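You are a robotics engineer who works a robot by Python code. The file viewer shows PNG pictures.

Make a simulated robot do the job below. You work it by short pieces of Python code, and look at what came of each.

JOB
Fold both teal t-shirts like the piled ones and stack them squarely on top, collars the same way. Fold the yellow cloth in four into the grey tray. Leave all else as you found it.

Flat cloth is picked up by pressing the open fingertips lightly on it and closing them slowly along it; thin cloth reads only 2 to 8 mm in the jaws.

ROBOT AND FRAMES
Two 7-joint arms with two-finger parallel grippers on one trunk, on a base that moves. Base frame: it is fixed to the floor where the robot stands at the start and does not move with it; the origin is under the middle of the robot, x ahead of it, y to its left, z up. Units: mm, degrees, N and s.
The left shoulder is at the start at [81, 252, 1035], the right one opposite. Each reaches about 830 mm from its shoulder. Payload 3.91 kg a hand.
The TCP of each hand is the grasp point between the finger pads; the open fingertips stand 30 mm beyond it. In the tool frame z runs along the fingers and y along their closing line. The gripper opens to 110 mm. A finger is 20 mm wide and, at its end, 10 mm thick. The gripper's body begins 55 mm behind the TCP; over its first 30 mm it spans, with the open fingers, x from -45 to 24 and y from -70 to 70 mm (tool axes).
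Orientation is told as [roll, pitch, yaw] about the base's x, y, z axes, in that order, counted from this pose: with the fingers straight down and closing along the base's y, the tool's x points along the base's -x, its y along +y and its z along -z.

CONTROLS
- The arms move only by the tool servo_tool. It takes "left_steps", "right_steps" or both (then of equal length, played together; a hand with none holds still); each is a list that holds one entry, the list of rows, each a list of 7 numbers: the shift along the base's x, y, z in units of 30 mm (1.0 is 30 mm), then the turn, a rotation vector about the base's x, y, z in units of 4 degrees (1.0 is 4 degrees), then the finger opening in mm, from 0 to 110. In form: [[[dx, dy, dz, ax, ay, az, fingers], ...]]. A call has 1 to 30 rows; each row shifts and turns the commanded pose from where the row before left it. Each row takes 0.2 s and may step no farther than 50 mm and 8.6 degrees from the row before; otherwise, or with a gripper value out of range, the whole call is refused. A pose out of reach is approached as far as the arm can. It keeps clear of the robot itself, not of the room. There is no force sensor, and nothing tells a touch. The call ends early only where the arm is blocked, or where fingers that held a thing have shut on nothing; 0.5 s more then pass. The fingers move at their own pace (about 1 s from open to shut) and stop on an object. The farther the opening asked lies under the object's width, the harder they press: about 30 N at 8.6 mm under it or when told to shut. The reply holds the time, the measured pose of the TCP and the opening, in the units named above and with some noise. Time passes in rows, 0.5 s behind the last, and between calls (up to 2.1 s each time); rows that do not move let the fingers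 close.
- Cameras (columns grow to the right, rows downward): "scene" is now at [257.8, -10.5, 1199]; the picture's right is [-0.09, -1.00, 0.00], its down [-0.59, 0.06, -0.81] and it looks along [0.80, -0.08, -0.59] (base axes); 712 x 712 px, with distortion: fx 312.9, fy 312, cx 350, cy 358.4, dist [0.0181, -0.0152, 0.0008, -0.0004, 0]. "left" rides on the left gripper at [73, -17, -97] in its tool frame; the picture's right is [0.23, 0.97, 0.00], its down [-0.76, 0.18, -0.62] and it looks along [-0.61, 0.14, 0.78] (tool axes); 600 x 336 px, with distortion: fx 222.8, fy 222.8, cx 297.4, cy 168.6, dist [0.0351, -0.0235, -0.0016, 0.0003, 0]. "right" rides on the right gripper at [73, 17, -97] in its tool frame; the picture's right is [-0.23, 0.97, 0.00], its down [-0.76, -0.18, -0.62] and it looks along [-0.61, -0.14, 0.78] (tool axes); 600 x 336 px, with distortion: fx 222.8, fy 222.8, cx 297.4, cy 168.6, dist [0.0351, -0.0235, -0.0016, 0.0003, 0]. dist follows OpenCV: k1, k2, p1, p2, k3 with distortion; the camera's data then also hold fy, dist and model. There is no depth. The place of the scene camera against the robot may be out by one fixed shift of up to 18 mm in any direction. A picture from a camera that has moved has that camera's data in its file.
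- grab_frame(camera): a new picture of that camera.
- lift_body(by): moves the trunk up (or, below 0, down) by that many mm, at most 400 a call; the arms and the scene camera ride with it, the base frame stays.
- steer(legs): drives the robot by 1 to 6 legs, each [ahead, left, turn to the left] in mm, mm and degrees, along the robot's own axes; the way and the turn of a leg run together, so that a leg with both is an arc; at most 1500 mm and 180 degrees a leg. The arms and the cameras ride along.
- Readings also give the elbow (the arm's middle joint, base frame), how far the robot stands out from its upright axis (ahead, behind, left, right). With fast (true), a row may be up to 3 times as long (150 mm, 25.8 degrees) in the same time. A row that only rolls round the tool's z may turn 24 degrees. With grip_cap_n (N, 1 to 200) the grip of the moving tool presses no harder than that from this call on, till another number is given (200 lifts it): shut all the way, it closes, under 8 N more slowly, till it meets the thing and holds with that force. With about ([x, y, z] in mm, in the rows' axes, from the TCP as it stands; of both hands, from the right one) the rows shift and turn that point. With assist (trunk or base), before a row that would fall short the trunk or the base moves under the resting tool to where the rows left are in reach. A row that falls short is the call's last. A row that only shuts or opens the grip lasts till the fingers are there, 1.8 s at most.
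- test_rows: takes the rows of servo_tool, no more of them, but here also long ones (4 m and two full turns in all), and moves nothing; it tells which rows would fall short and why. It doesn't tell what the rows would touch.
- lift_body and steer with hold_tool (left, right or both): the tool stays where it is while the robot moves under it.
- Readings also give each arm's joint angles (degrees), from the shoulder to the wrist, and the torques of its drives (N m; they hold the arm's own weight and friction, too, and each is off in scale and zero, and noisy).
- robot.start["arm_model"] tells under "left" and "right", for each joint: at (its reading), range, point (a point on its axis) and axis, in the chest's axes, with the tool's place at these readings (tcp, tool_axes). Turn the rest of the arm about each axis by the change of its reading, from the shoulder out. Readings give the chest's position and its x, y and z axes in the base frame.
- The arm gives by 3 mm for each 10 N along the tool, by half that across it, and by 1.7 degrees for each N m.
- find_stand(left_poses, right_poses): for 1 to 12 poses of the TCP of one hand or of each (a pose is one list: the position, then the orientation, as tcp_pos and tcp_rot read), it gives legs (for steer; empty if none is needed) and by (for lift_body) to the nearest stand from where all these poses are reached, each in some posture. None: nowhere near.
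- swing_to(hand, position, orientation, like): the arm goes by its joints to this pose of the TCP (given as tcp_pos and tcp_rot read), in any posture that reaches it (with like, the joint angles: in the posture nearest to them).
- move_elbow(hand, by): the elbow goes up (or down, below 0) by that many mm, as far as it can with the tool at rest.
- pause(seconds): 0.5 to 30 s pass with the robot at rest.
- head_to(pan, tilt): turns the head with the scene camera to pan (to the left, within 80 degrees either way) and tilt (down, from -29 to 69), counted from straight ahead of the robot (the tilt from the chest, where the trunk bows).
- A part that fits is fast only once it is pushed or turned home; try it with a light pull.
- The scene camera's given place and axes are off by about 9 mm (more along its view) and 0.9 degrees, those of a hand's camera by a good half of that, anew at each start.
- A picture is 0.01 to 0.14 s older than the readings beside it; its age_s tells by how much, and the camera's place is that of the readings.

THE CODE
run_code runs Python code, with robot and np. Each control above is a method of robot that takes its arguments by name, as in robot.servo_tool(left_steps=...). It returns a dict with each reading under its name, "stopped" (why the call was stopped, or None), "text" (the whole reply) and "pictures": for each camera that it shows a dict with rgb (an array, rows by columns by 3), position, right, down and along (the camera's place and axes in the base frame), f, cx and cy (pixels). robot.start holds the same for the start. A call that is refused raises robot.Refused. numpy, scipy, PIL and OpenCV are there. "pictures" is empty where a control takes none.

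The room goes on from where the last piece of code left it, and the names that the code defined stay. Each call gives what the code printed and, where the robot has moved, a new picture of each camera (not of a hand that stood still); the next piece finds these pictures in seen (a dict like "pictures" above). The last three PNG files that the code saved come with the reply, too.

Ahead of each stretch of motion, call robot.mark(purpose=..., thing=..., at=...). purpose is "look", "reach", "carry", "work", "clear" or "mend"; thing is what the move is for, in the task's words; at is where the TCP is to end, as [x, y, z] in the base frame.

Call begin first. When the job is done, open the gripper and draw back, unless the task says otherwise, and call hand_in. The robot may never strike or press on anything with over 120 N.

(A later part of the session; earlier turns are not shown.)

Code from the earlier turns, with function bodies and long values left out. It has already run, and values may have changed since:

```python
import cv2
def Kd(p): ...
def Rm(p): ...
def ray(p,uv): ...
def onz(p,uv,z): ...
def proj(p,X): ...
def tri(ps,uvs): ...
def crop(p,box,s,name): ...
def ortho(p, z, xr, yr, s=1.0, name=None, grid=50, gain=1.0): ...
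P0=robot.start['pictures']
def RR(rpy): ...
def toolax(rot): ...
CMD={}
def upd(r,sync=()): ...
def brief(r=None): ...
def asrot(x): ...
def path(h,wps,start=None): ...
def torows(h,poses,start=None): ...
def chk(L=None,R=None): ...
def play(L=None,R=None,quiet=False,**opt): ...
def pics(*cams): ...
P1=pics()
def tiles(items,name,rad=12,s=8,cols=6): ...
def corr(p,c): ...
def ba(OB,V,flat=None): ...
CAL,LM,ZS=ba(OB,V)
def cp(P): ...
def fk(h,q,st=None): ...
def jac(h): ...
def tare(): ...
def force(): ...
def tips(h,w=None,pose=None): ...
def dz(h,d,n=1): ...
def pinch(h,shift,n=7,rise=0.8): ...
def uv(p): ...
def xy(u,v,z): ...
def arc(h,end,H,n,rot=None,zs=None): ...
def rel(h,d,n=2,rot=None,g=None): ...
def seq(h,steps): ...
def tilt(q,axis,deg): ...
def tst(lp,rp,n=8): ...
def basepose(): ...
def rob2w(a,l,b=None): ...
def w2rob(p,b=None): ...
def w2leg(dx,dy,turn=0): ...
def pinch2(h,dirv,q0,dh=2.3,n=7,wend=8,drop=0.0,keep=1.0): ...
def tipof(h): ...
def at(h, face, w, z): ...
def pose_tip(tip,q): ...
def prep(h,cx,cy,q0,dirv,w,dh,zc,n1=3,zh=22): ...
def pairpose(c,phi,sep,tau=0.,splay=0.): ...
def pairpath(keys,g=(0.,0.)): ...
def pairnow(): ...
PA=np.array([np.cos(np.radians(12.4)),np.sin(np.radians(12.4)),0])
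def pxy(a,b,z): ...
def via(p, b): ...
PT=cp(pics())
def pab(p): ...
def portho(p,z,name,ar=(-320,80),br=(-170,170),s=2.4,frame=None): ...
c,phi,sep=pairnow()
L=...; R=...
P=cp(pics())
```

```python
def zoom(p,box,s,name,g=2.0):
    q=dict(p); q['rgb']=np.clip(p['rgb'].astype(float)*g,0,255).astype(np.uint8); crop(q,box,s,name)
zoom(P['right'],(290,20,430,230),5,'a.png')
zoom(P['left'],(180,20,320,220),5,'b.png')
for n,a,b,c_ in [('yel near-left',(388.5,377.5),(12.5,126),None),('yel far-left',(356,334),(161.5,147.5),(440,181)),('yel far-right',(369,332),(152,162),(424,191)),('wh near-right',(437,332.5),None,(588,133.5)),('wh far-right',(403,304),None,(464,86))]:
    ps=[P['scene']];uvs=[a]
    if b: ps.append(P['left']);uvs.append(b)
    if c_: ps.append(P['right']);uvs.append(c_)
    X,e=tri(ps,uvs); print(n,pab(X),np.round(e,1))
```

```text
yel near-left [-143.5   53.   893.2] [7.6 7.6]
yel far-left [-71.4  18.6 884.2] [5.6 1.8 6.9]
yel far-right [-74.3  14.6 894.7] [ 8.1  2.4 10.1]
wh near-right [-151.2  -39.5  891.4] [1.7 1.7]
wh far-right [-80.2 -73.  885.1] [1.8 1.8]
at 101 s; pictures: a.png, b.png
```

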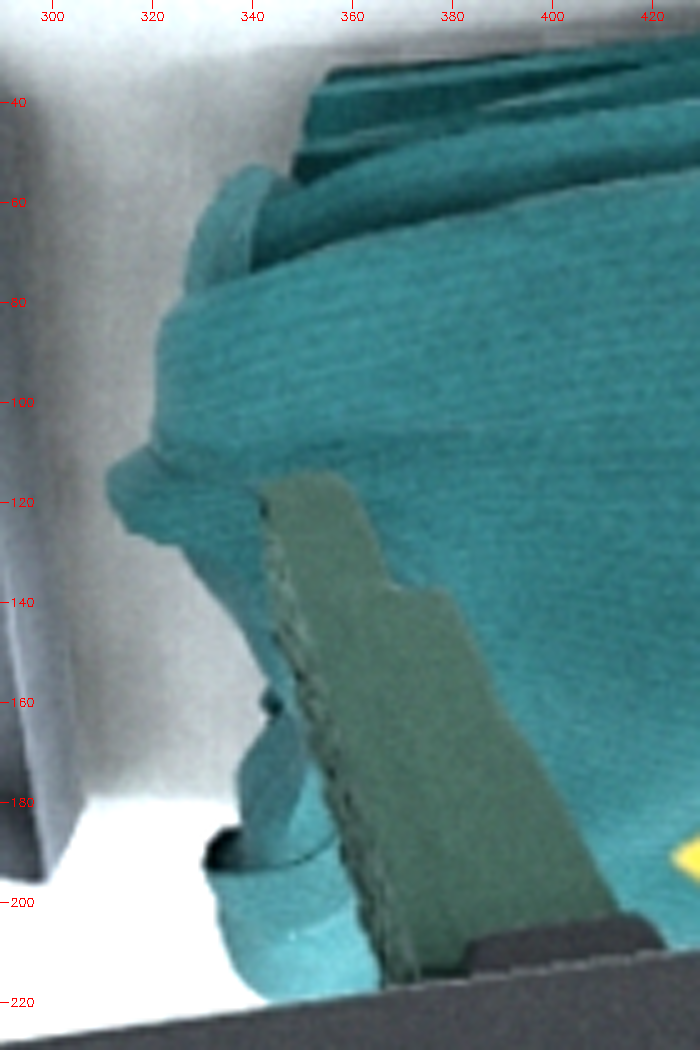

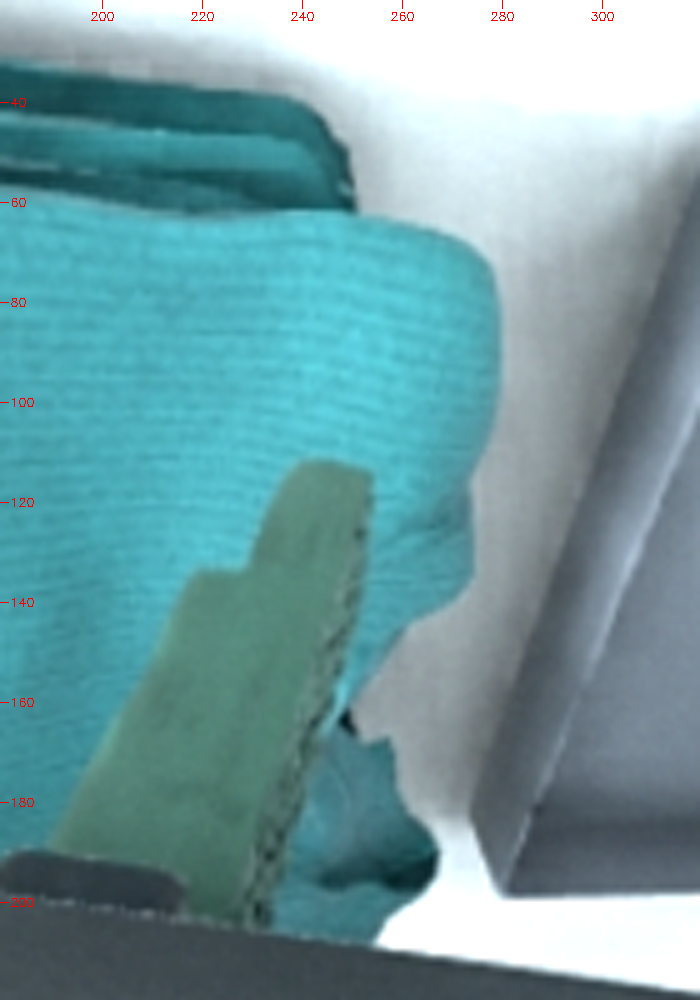

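```python
c,phi,sep=pairnow()
L,R=pairpath([(0,c,phi,sep,20),(6,pxy(-178,-4,925),102.4,142,8),(3,pxy(-185,-4,880),102.4,142,6),(2,pxy(-185,-4,869),102.4,142,6)],g=(52.,52.))
chk(L,R)
robot.mark(purpose="mend",thing="folded teal t-shirt, square it on the pile",at=list(pxy(-185,67,899)))
r=play(L,R)
P=cp(pics())
zoom(P['right'],(170,20,430,230),4,'a.png',1.6)
zoom(P['left'],(170,20,430,230),4,'b.png',1.6)
```

```text
left 11 max step 49.199999999999996 max turn 2.76
right 11 max step 49.199999999999996 max turn 2.76
every row is in reach
left [602.3, -655.0, 898.9] [6.3, 0.0, -77.6] w 52.1 err [-0.2 -0.6  0.1] q [143.6, -1.9, -101.9, 91.6, 106.0, -82.5, 52.2] tq [16.24, 1.89, 7.57, -3.03, 0.07, -0.14, -0.25] el [751.1, -406.8, 1143.9]
right [631.7, -794.1, 899.2] [-6.3, 0.0, 102.3] w 51.7 err [-1.3 -1.   0.4] q [130.2, 37.4, -90.2, 97.7, 94.7, -86.8, -81.7] tq [21.73, -1.15, 7.83, 0.03, -0.06, 0.12, 0.24] el [314.0, -878.2, 1069.0]
t 103.5 base [312.0, -316.1, -39.8] chest [361.2, -357.5, 1047.9] out [620.0, 320.0, 310.0, 500.0]
at 103 s; pictures: scene, right, left, a.png, b.png
```

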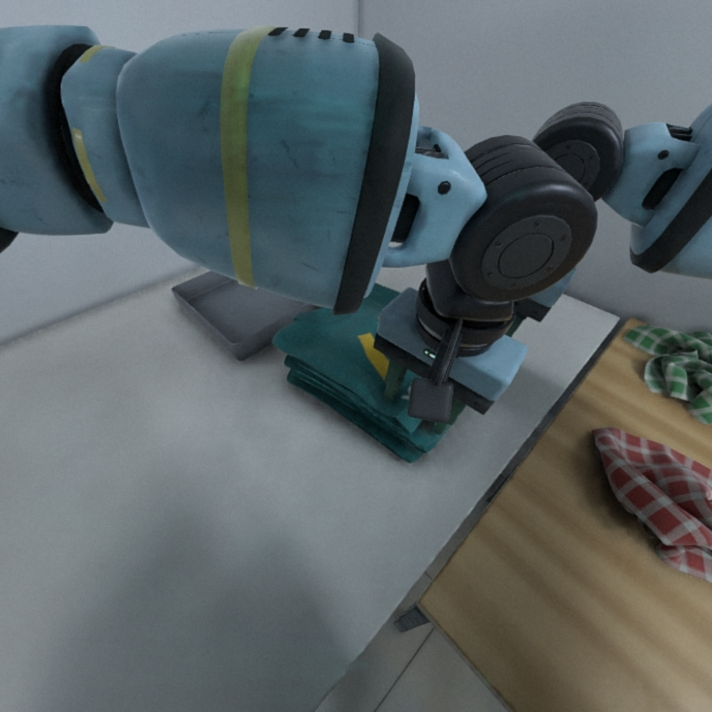

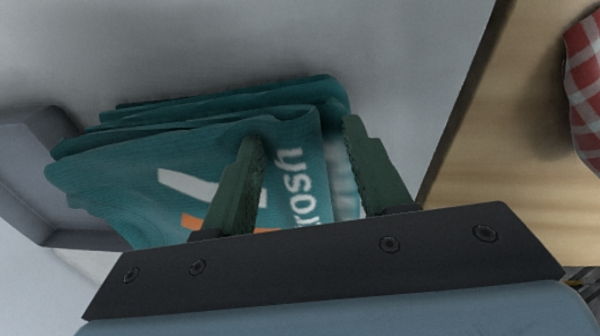

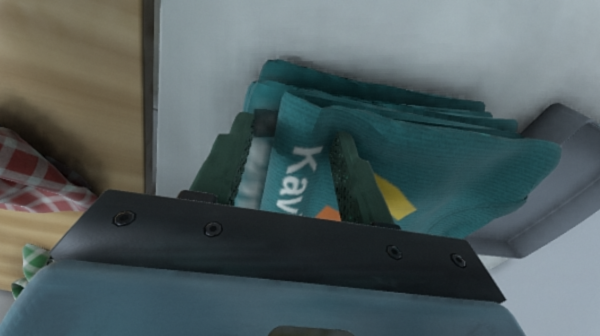

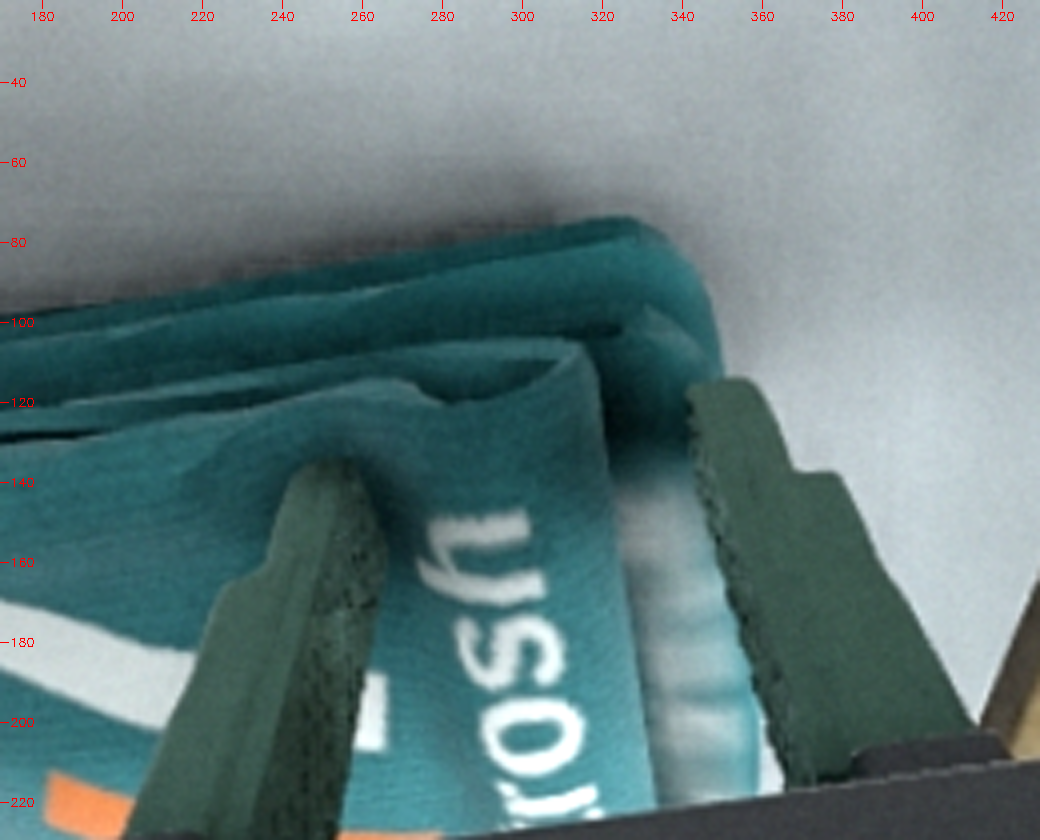

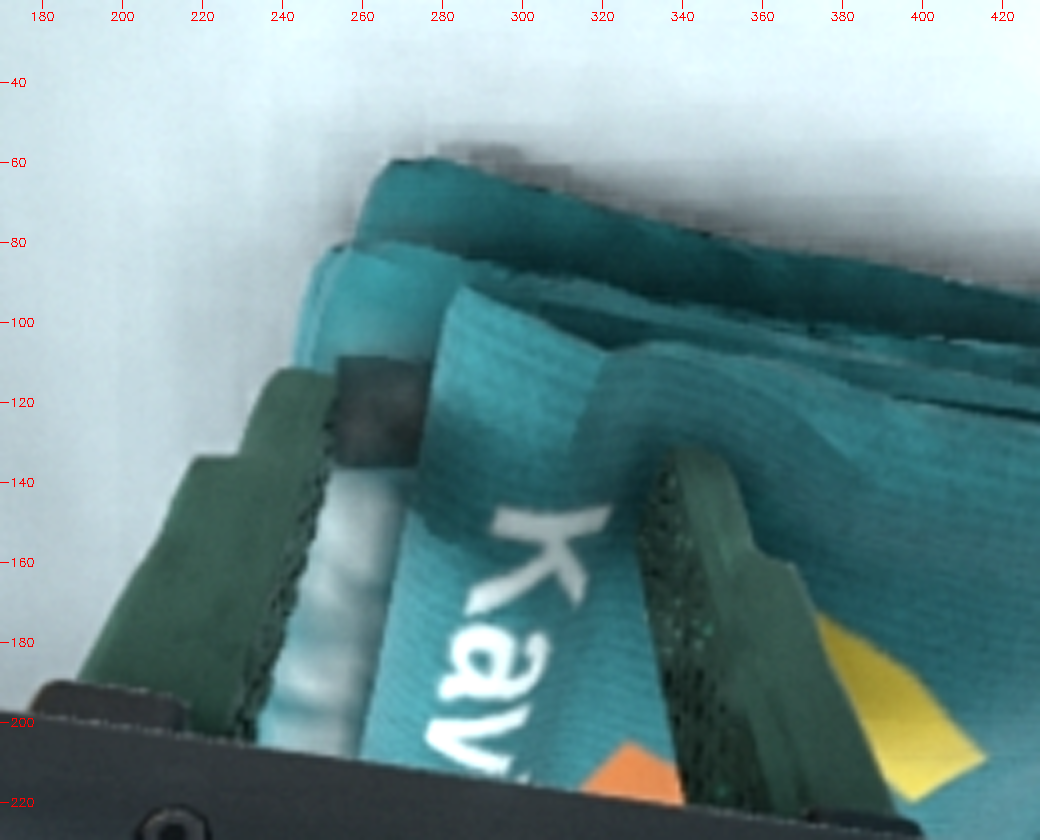

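```python
c,phi,sep=pairnow()
L,R=pairpath([(0,c,phi,sep,6),(2,c+[0,0,-3],phi,sep,3),(6,c+18*PA+[0,0,-2],phi,sep,3)])
ws=[52,52,46,40,34,28,22,16]
L=[(a[0],a[1],w) for a,w in zip(L,ws)];R=[(a[0],a[1],w) for a,w in zip(R,ws)]
L+=[(L[-1][0],L[-1][1],0.)]*2;R+=[(R[-1][0],R[-1][1],0.)]*2
r=play(L,R)
P=cp(pics())
zoom(P['right'],(170,20,430,230),4,'a.png',1.6)
zoom(P['left'],(170,20,430,230),4,'b.png',1.6)
```

```text
left [619.4, -650.8, 899.9] [2.9, -0.3, -77.6] w 8.7 err [-2.2 -0.6  2.9] q [142.1, 2.2, -100.9, 92.5, 106.1, -81.5, 49.5] tq [14.81, 2.54, 5.46, -3.34, -0.26, -0.34, -0.21] el [769.0, -392.1, 1135.9]
right [650.3, -789.4, 899.6] [-3.1, 0.1, 102.4] w 7.7 err [-1.8 -0.5  2.6] q [131.3, 32.2, -91.8, 91.8, 96.0, -89.0, -82.7] tq [21.65, -1.51, 7.09, -0.45, -0.22, 0.41, 0.21] el [341.9, -866.9, 1075.0]
t 107.1 base [312.0, -316.1, -39.8] chest [360.8, -357.1, 1047.4] out [630.0, 320.0, 310.0, 470.0]
at 107 s; pictures: scene, right, left, a.png, b.png
```

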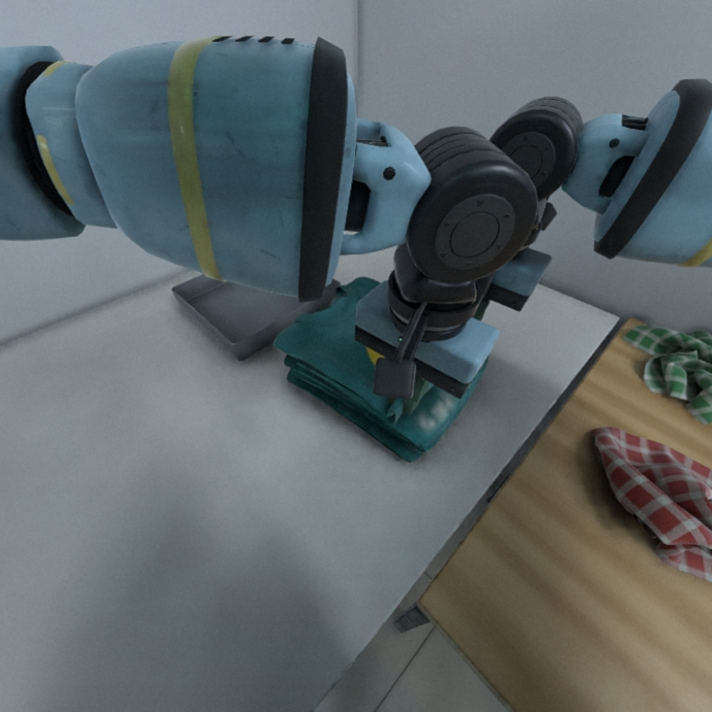

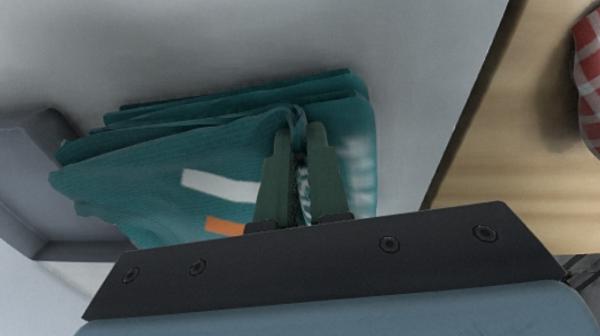

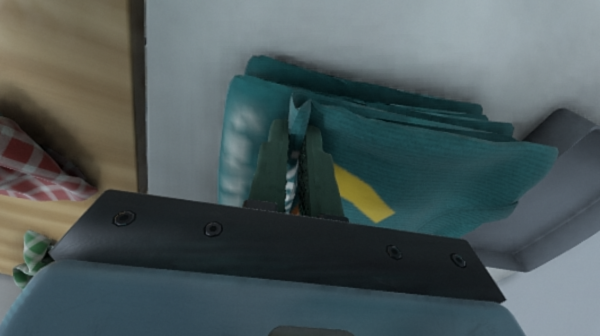

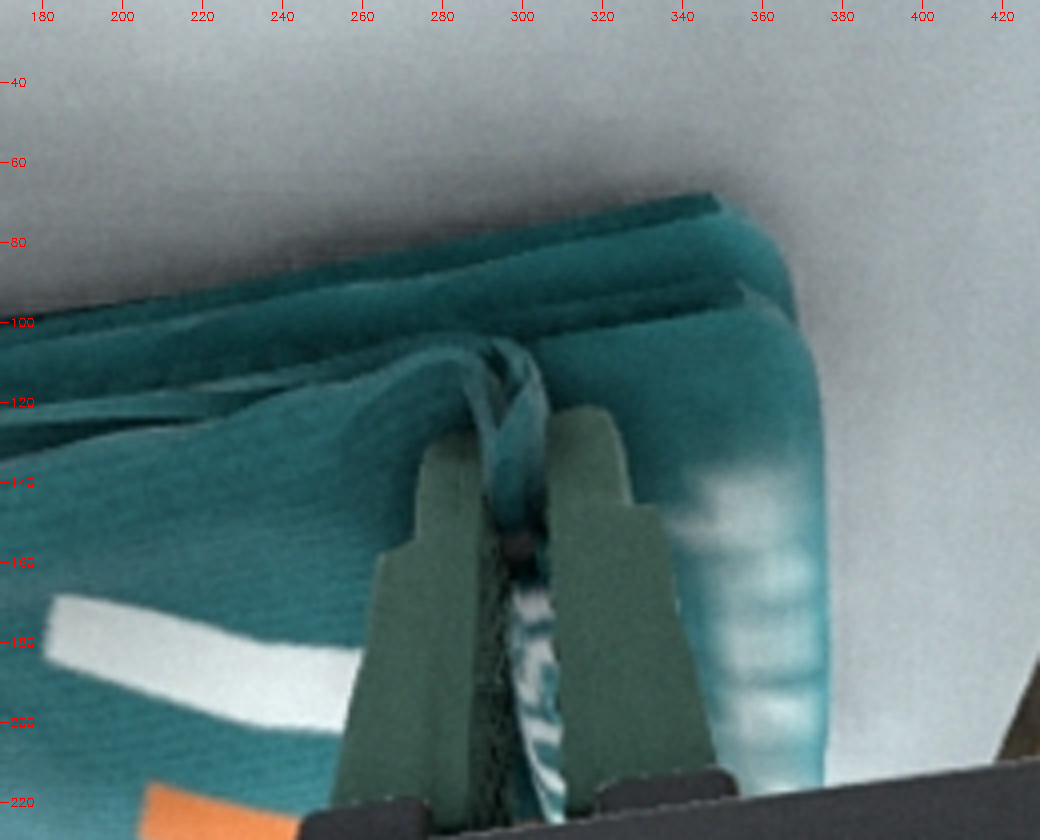

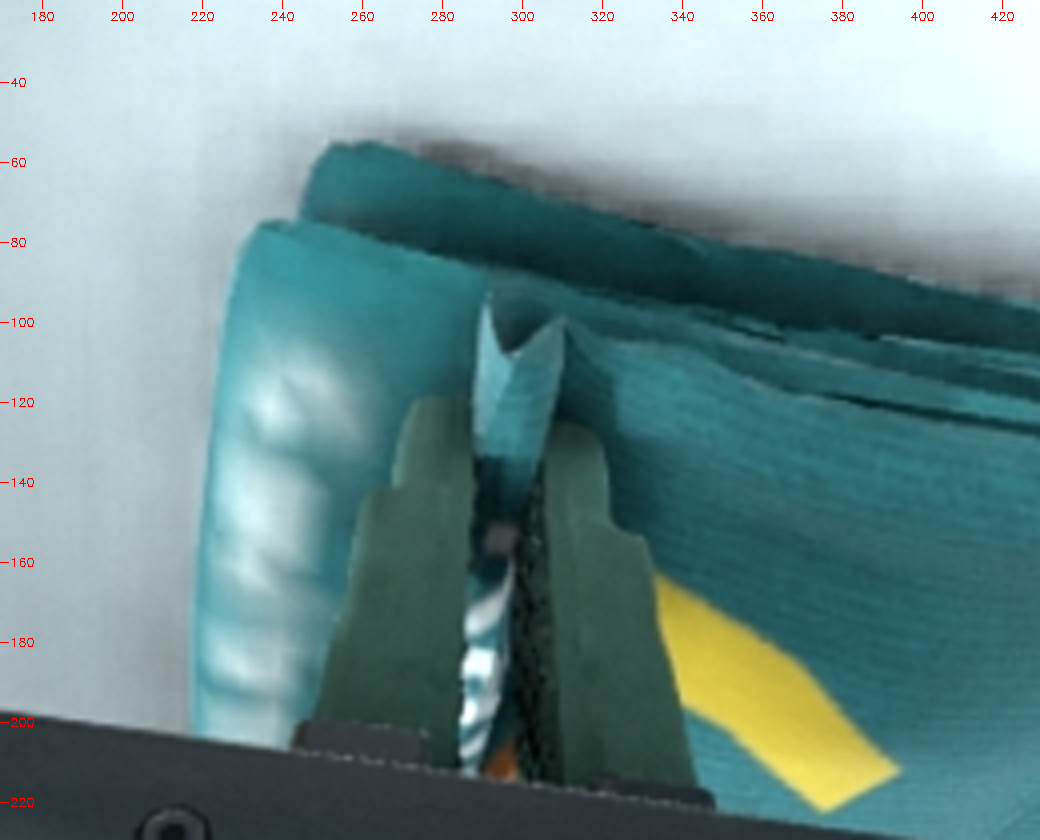

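```python
robot.mark(purpose="mend",thing="pile of t-shirts, back to its place",at=list(CMD['left'][0]-21*PA))
r=play(seq('left',[(5,-22*PA,None,None)]),seq('right',[(5,-22*PA,None,None)]))
P=cp(pics())
portho(P['scene'],803,'a.png',ar=(-300,120))
```

```text
left [600.9, -655.2, 899.1] [3.2, -0.3, -77.5] w 7.9 err [ 0.8 -0.3  2.1] q [142.1, -0.4, -100.4, 92.1, 106.1, -81.7, 51.8] tq [14.84, 0.87, 7.42, -3.14, 0.51, 0.3, -0.16] el [759.1, -403.0, 1136.0]
right [630.5, -793.7, 898.4] [-3.4, 0.2, 102.4] w 7.3 err [-0.1 -0.1  1.4] q [131.1, 36.1, -91.4, 96.4, 95.6, -88.9, -81.9] tq [20.44, -0.59, 6.77, 0.0, -0.02, -0.47, 0.22] el [321.0, -876.0, 1073.0]
t 108.6 base [312.1, -316.1, -39.8] chest [361.6, -357.1, 1047.8] out [620.0, 320.0, 310.0, 490.0]
at 109 s; pictures: scene, right, left, a.png
```

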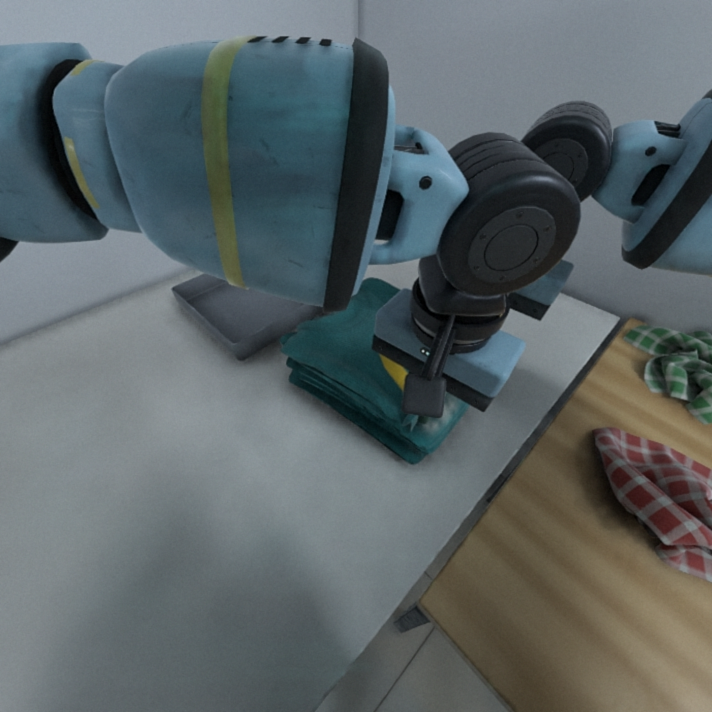

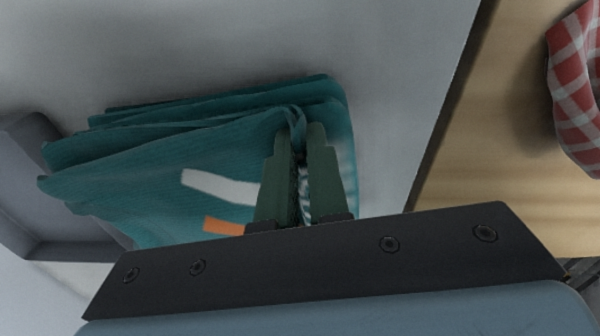

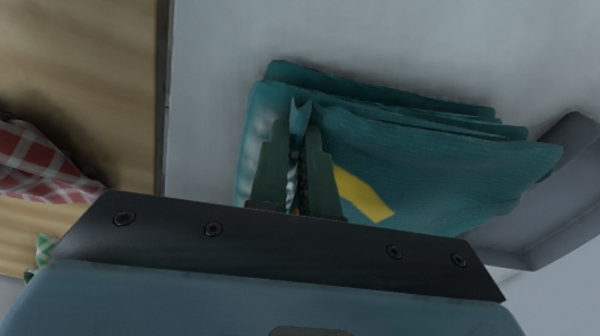

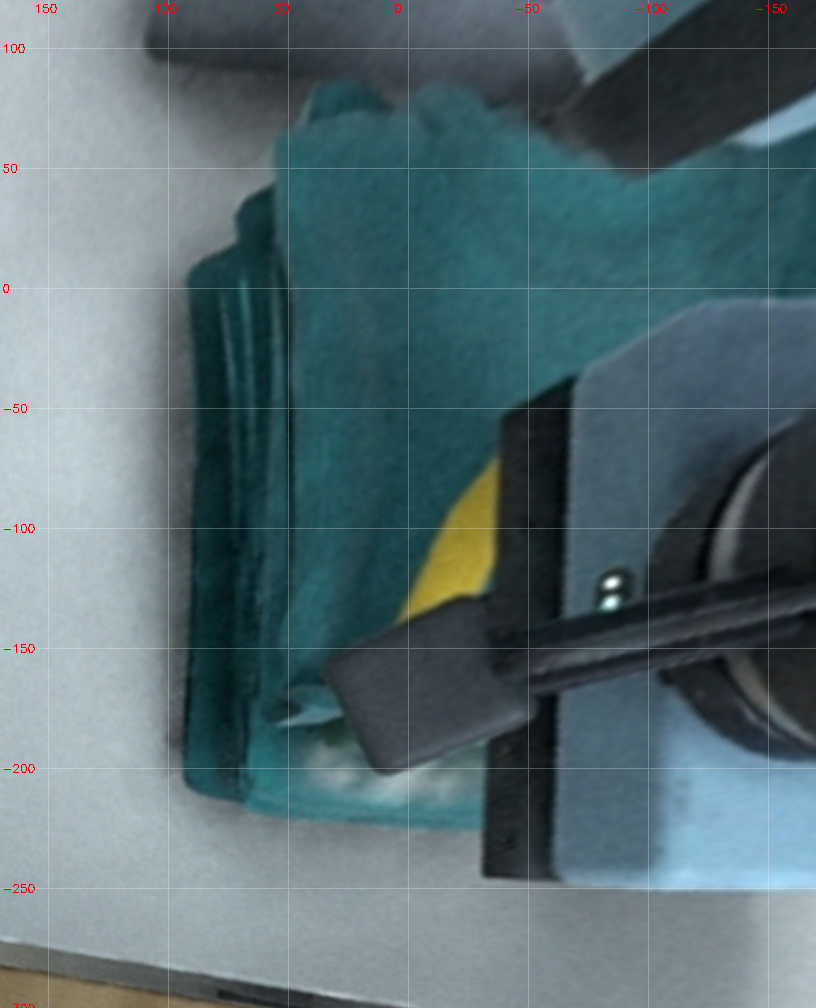

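```python
robot.mark(purpose="clear",thing="folded teal t-shirt on the pile",at=list(CMD['left'][0]-40*PA+[0,0,80]))
st=[(1,[0,0,8],None,None),(4,-18*PA+[0,0,6],None,50),(3,-14*PA+[0,0,22],None,None),(2,-4*PA+[0,0,55],None,None)]
L=seq('left',st);R=seq('right',st);chk(L,R)
r=play(L,R)
P=cp(pics())
portho(P['left'],880,'a.png',ar=(-300,100));portho(P['right'],880,'b.png',ar=(-300,100));portho(P['scene'],880,'c.png',ar=(-300,100))
```

```text
left 10 max step 33.300000000000004 max turn 0.0
right 10 max step 33.300000000000004 max turn 0.0
every row is in reach
left [564.3, -662.5, 988.1] [3.0, 0.1, -77.5] w 50.4 err [-0.7  0.2  0.1] q [149.8, -4.7, -93.1, 85.6, 114.6, -89.5, 51.3] tq [14.96, 3.31, 6.89, -3.66, 0.01, -0.11, -0.15] el [726.0, -409.1, 1180.1]
right [594.6, -802.4, 988.4] [-3.1, -0.1, 102.4] w 49.8 err [-0.9 -1.   0.4] q [139.3, 40.1, -87.0, 97.8, 103.5, -98.0, -83.0] tq [21.08, -3.04, 7.7, -1.11, 0.0, 0.01, 0.24] el [291.9, -877.0, 1111.9]
t 111.5 base [312.0, -316.0, -39.8] chest [361.3, -357.5, 1047.9] out [600.0, 320.0, 310.0, 510.0]
at 111 s; pictures: scene, right, left, a.png, b.png, c.png
```

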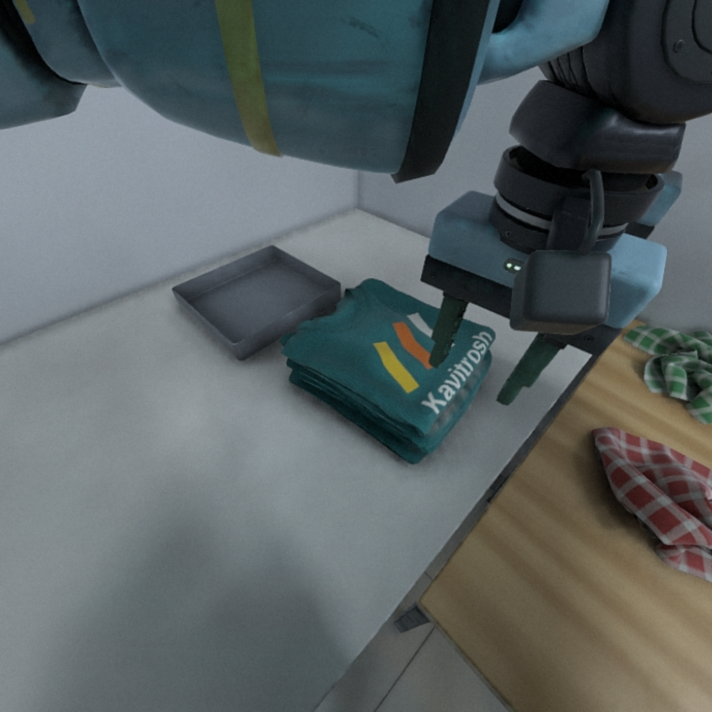

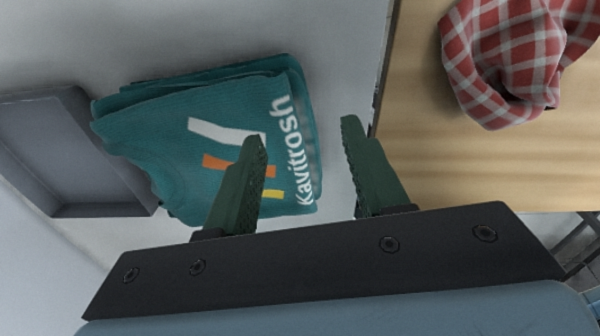

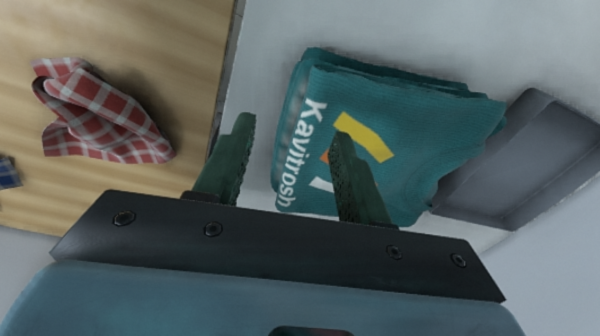

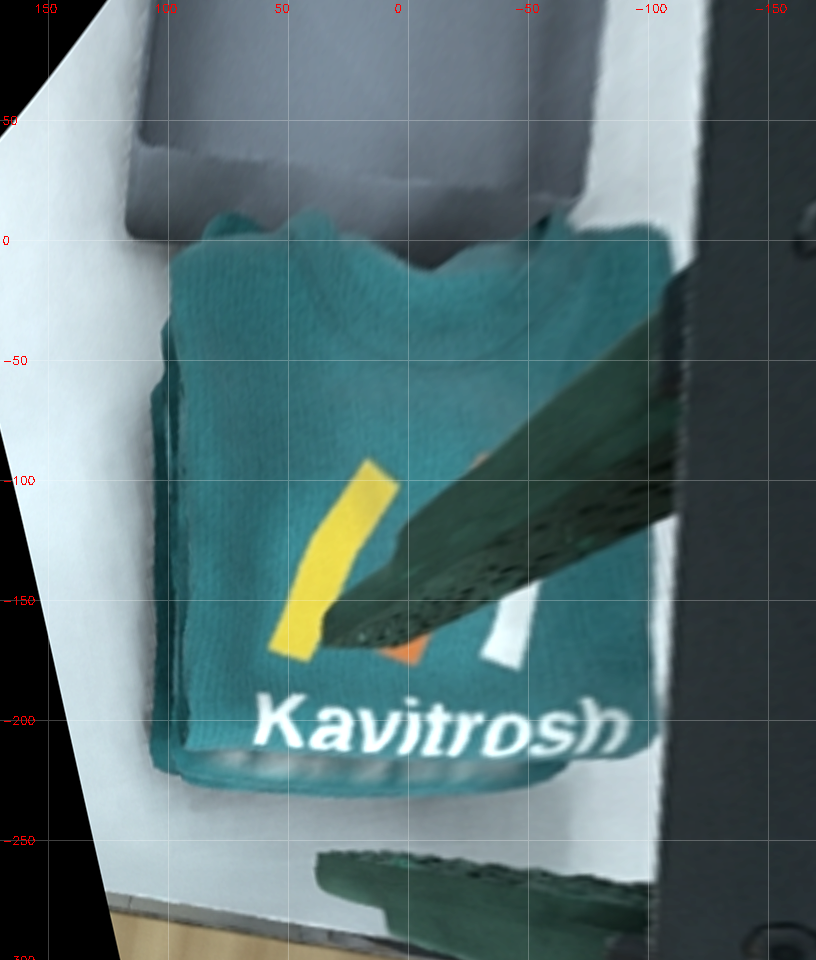

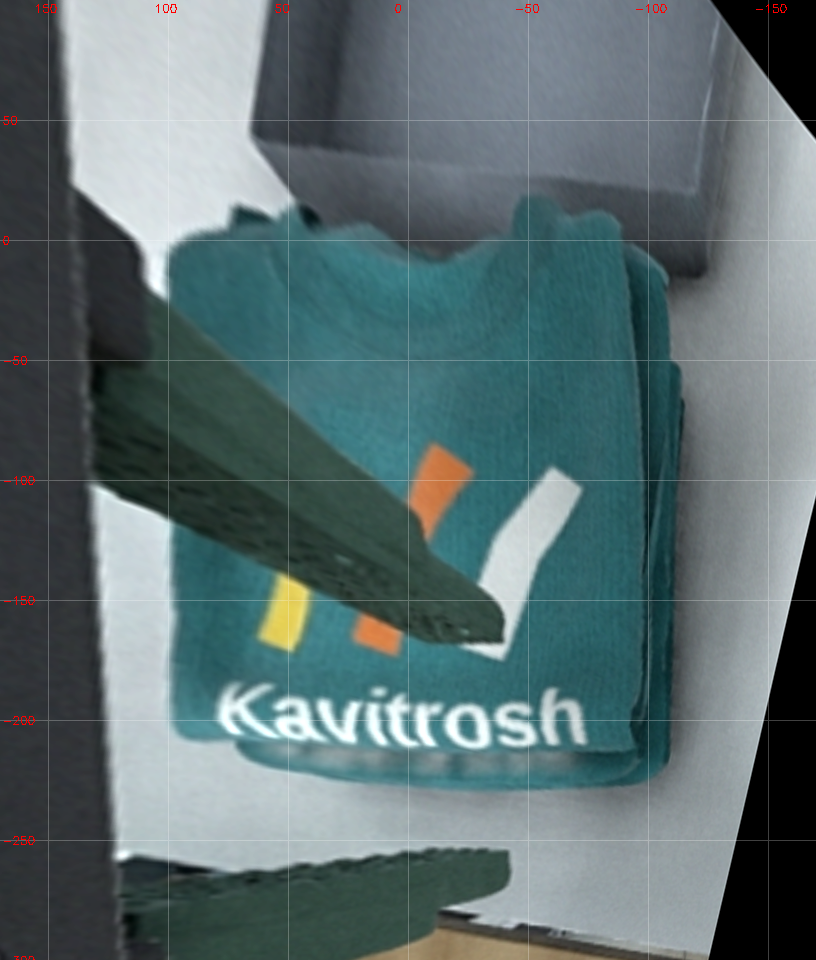

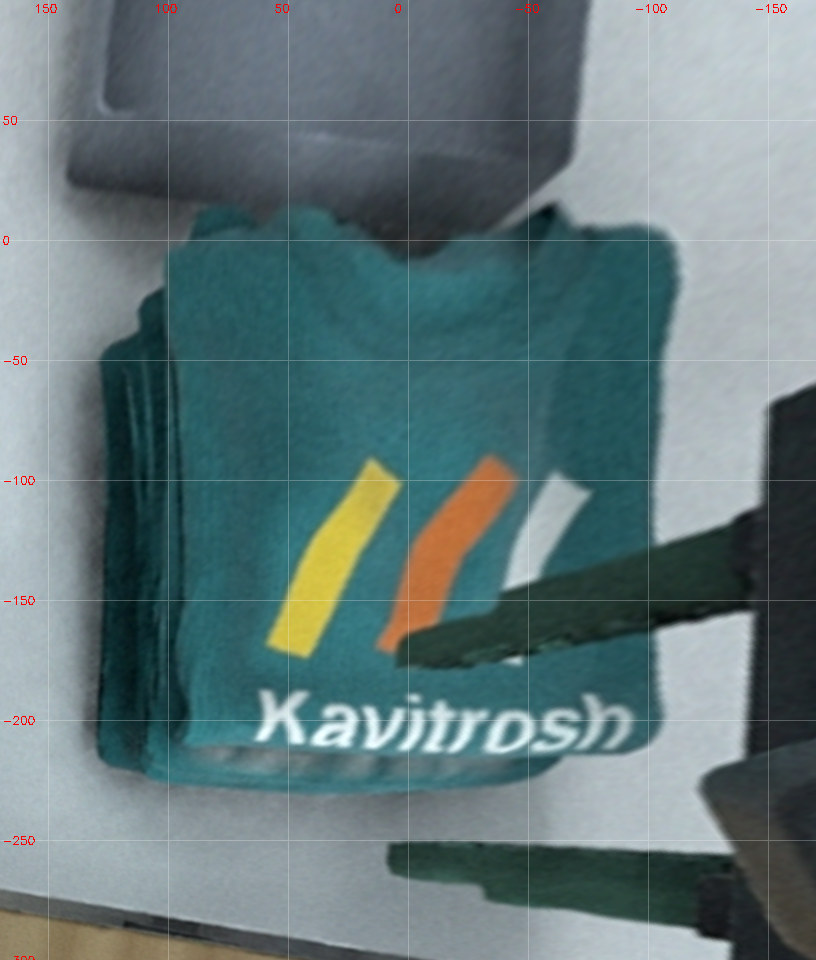

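```python
B2=(292,40,5.)
dth=basepose()[1]-B2[2]
L=path('left',[(14,via([830,200,1030],B2),[0,0,0+dth],60)])
R=path('right',[(14,via([740,-200,1010],B2),[0,0,45+dth],60)])
chk(L,R)
robot.mark(purpose="reach",thing="crumpled teal t-shirt",at=[830,200,1030])
r=play(L,R)
o,hd=basepose()
r=robot.steer(legs=[w2leg(B2[0]-o[0],B2[1]-o[1],B2[2]-hd)]); upd(r,('left','right')); brief(r)
P=cp(pics())
```

```text
left 14 max step 18.3 max turn 2.36
right 14 max step 9.6 max turn 7.32
every row is in reach
left [806.9, -581.9, 1029.9] [0.2, 0.2, -44.8] w 59.4 err [ 0.4 -0.3 -0.1] q [150.7, 23.2, -98.9, 81.9, 114.2, -95.8, 52.9] tq [18.67, -0.72, 7.24, -3.47, 0.06, -0.1, -0.19] el [820.9, -277.1, 1178.1]
right [460.0, -801.8, 1010.7] [-0.1, -0.1, 0.1] w 58.9 err [-0.8  0.2  0.7] q [151.9, 59.6, -93.4, 118.1, 112.6, -101.5, 20.4] tq [15.88, -5.63, 6.99, -2.51, 0.15, -0.08, 0.16] el [170.2, -881.2, 1128.0]
t 114.8 base [312.0, -316.1, -39.8] chest [361.4, -357.3, 1048.4] out [600.0, 320.0, 430.0, 590.0]
left [832.5, 203.0, 1030.0] [0.2, 0.1, -0.2] w 59.4 err [0. 0. 0.] q [150.7, 23.3, -98.9, 81.9, 114.2, -95.8, 52.9] tq [18.44, -0.3, 7.56, -3.65, 0.06, -0.05, -0.27] el [628.0, 429.1, 1178.0]
right [740.6, -197.7, 1010.7] [-0.1, -0.1, 45.0] w 58.9 err [0. 0. 0.] q [151.9, 59.6, -93.4, 118.1, 112.6, -101.5, 20.2] tq [15.29, -4.51, 6.97, -2.68, 0.02, -0.02, 0.18] el [589.9, -456.9, 1128.0]
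t 118.7 base [291.1, 48.0, 4.7] chest [357.8, 48.9, 1048.4] out [600.0, 320.0, 430.0, 590.0]
at 119 s; pictures: scene, right, left
```

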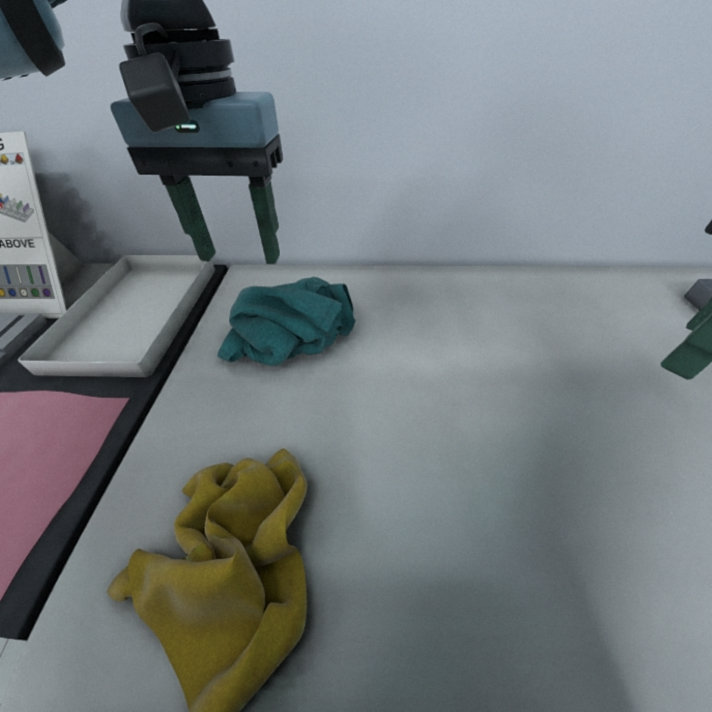

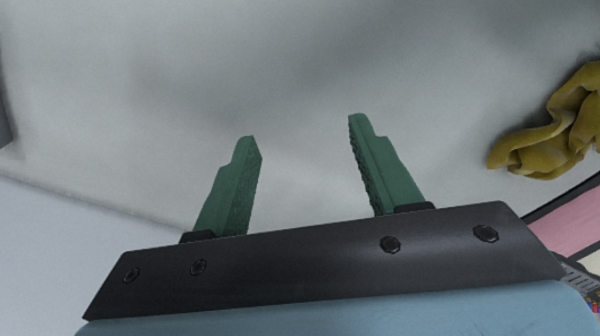

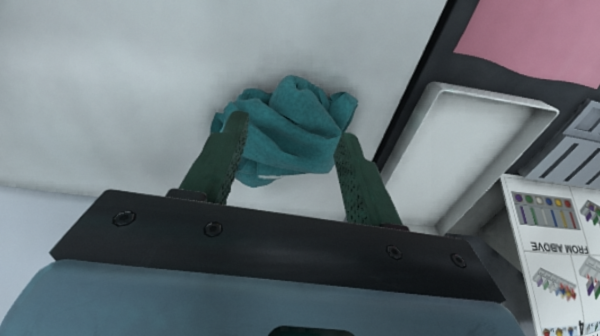

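```python
def avgpics(cams=('scene','left','right'),n=6):
    out={}
    for c in cams:
        fr=[robot.grab_frame(camera=c)['pictures'][c] for _ in range(n)]
        q=dict(fr[-1]); q['rgb']=np.mean([f['rgb'].astype(np.float32) for f in fr],0).round().astype(np.uint8)
        for k in('position','right','down','along'): q[k]=np.mean([f[k] for f in fr],0)
        out[c]=corr(q,CAL[c])
    return out
def enh(p,box,s,name,lo=None,hi=None):
    x0,y0,x1,y1=box; im=p['rgb'].astype(np.float32); g=im[y0:y1,x0:x1]
    m=(g[...,1]>g[...,0]*1.25)|(g[...,1]>g[...,2]*1.6)
    hi=hi or np.percentile(g[...,1][m],99.5)*1.05
    im=np.clip(im/hi*235,0,255); bl=cv2.GaussianBlur(im,(0,0),1.5); im=np.clip(im+0.7*(im-bl),0,255)
    crop(im.astype(np.uint8),box,s,name)
P=avgpics(('scene','left'))
enh(P['scene'],(205,262,370,380),6,'a.png');enh(P['left'],(195,60,375,200),6,'b.png');enh(PT['right'],(520,130,600,230),8,'c.png')
```

```text
at 119 s; pictures: a.png, b.png, c.png
```

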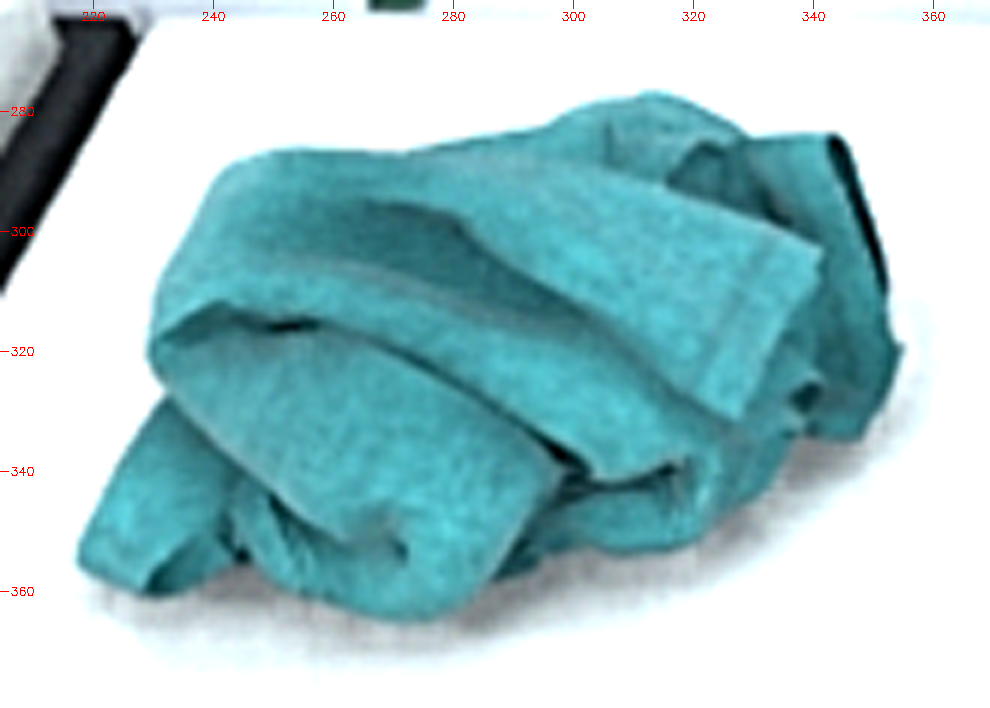

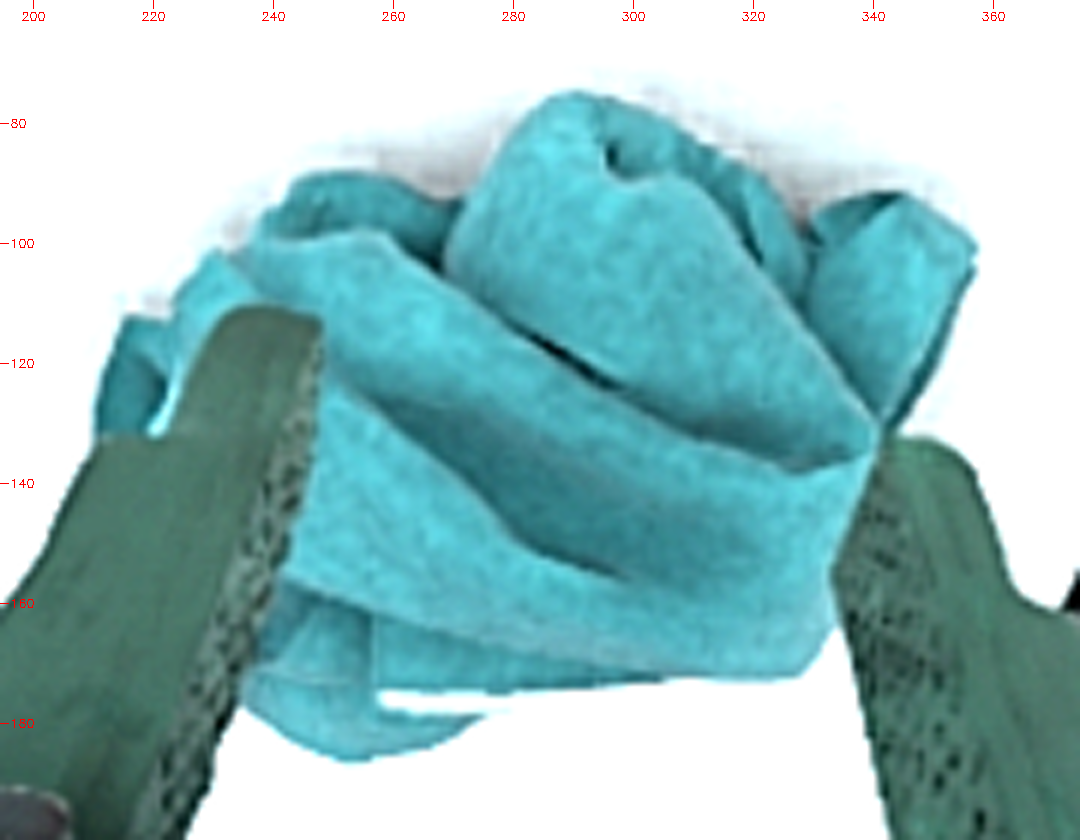

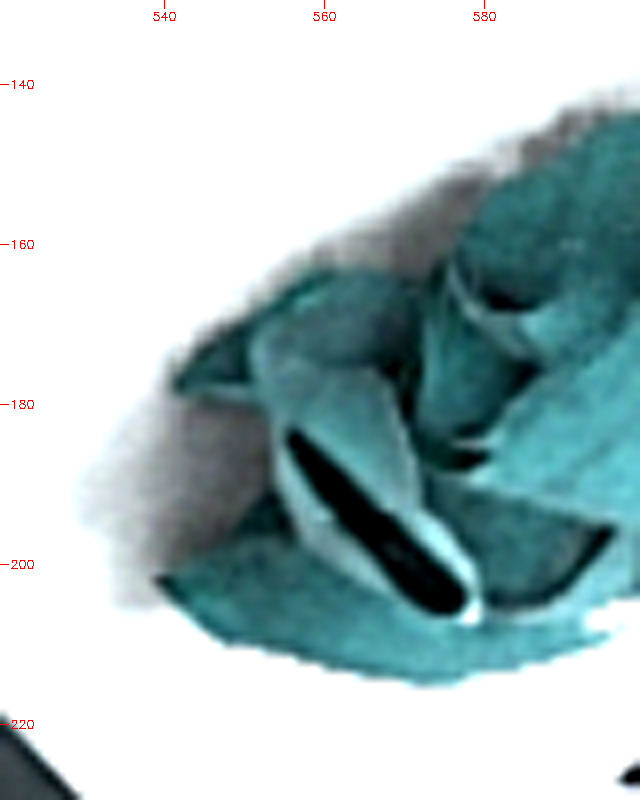

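```python
S0c=corr(P0['scene'],CAL['scene']);S1b=corr(P1['scene'],CAL['scene']);PH=P
enh(S0c,(175,285,295,365),8,'a.png');enh(S1b,(200,200,320,280),8,'b.png')
rr=ray(P['scene'],(341,303))[0]
for z in (840,850,860,870,880,890):
    X=onz(P['scene'],(341,303),z)[0]; print(z,X.round(),proj(S0c,X).round(1),proj(S1b,X).round(1),proj(P['left'],X).round(1),proj(PT['right'],X).round(1))
for z in (840,850,860,870,880,890):
    X=onz(P['scene'],(327,331),z)[0]; print(z,X.round(),proj(S0c,X).round(1),proj(S1b,X).round(1),proj(P['left'],X).round(1),proj(PT['right'],X).round(1))
```

```text
840 [971. 119. 840.] [[273.1 310.8]] [[300.4 227. ]] [[223.3 148.6]] [[567.5 190.4]]
850 [958. 118. 850.] [[272.6 309.5]] [[300.  225.2]] [[220.5 144.8]] [[576. 189.]]
860 [945. 116. 860.] [[272.  308.2]] [[299.5 223.4]] [[217.4 140.7]] [[584.8 187.6]]
870 [932. 114. 870.] [[271.4 306.7]] [[299.  221.4]] [[214.  136.2]] [[594. 186.]]
880 [918. 112. 880.] [[270.8 305.2]] [[298.5 219.4]] [[210.2 131.1]] [[603.4 184.2]]
890 [905. 111. 890.] [[270.2 303.7]] [[298.  217.3]] [[205.9 125.4]] [[612.9 182.3]]
840 [898. 134. 840.] [[263.1 325.7]] [[290.2 242. ]] [[234.8 106.5]] [[601.8 160.6]]
850 [887. 131. 850.] [[262.6 324.1]] [[289.9 240. ]] [[231.8 101.4]] [[609.9 159. ]]
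860 [876. 129. 860.] [[262.2 322.5]] [[289.5 237.9]] [[228.5  95.7]] [[618.  157.4]]
870 [865. 127. 870.] [[261.6 320.8]] [[289.1 235.7]] [[224.8  89.4]] [[625.8 155.6]]
880 [854. 125. 880.] [[261.1 319. ]] [[288.6 233.4]] [[220.6  82.3]] [[633.1 153.8]]
890 [843. 123. 890.] [[260.6 317.1]] [[288.2 230.9]] [[215.9  74.3]] [[639.4 152. ]]
at 119 s; pictures: a.png, b.png
```

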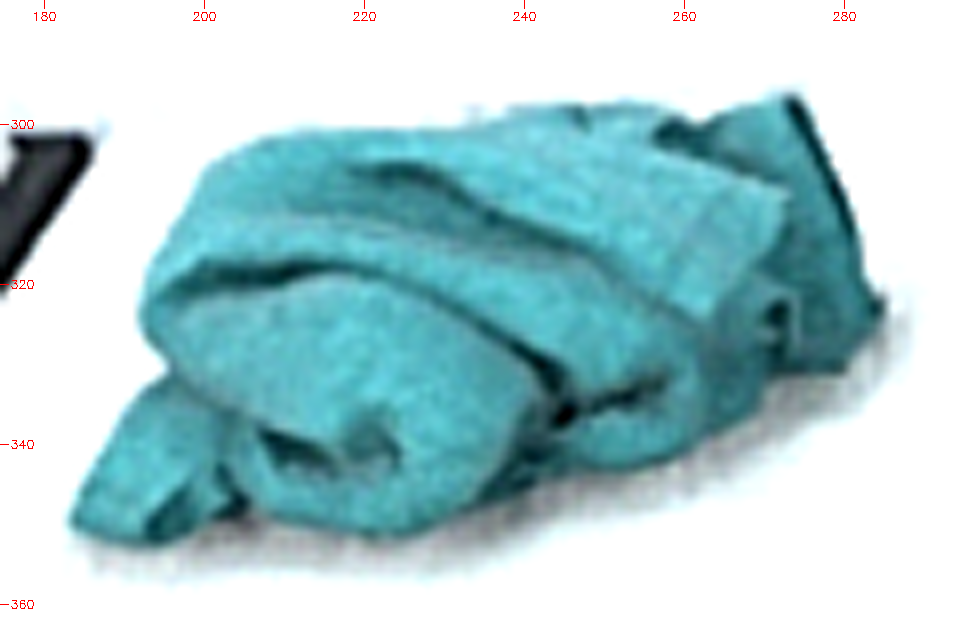

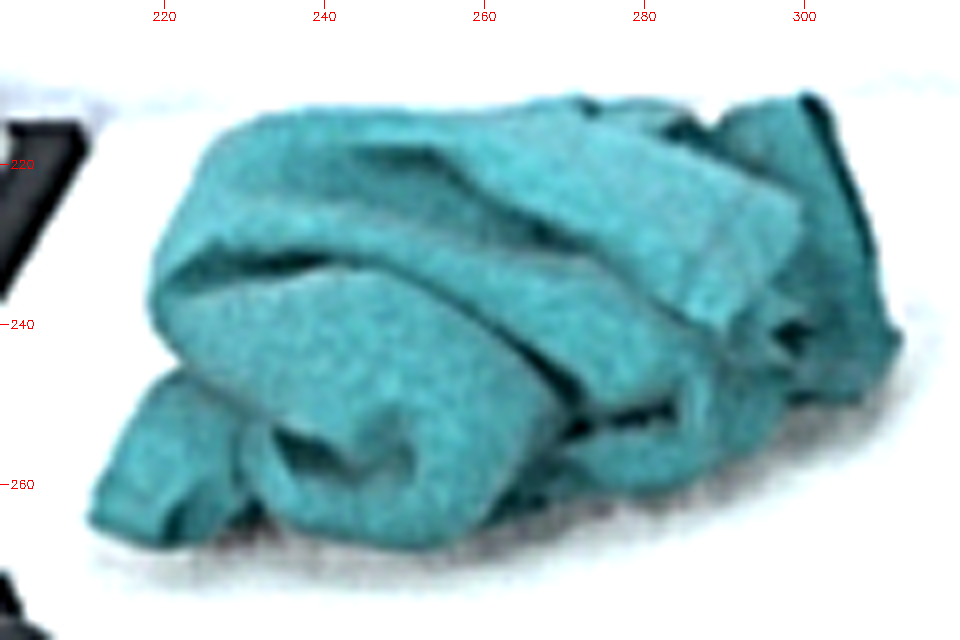

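```python
print(tri([P['scene'],PT['right'],S0c],[(344,284),(577,205),(273.5,296.5)]),tri([P['scene'],PT['right']],[(352,311),(556,184)]))
L=path('left',[(11,[940,128,935],[0,0,-85],56)])
chk(L)
robot.mark(purpose="reach",thing="crumpled teal t-shirt, hem corner",at=[940,128,870])
r=play(L)
P=avgpics(('scene','left'),4)
enh(P['left'],(170,30,430,230),4,'a.png');enh(P['scene'],(205,232,390,380),5,'b.png')
```

```text
(array([977.3167599 , 113.56224796, 874.00330284]), [0.32378558379563765, 1.1770248213773475, 0.8743962711799346]) (array([964.39826986,  99.80124216, 828.73391739]), [0.022049473119892034, 0.022049473119474736])
left 11 max step 14.7 max turn 7.72
every row is in reach
left [940.7, 127.2, 936.0] [0.1, -0.2, -84.9] w 56.4 err [ 0.7 -0.8  1. ] q [134.6, -0.9, -95.2, 42.2, 101.3, -94.2, -46.7] tq [21.53, 1.05, 5.53, -2.46, 0.03, -0.21, -0.23] el [682.2, 294.1, 1096.1]
right [740.7, -197.7, 1010.5] [-0.1, -0.1, 44.9] w 58.9 err [ 0.1  0.  -0.2] q [152.0, 59.6, -93.3, 118.0, 112.7, -101.6, 20.2] tq [15.86, -5.09, 7.16, -2.25, 0.1, -0.04, 0.19] el [590.0, -456.8, 1127.1]
t 122.1 base [291.1, 48.1, 4.7] chest [357.8, 49.0, 1047.7] out [710.0, 320.0, 310.0, 590.0]
at 122 s; pictures: scene, left, a.png, b.png
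```

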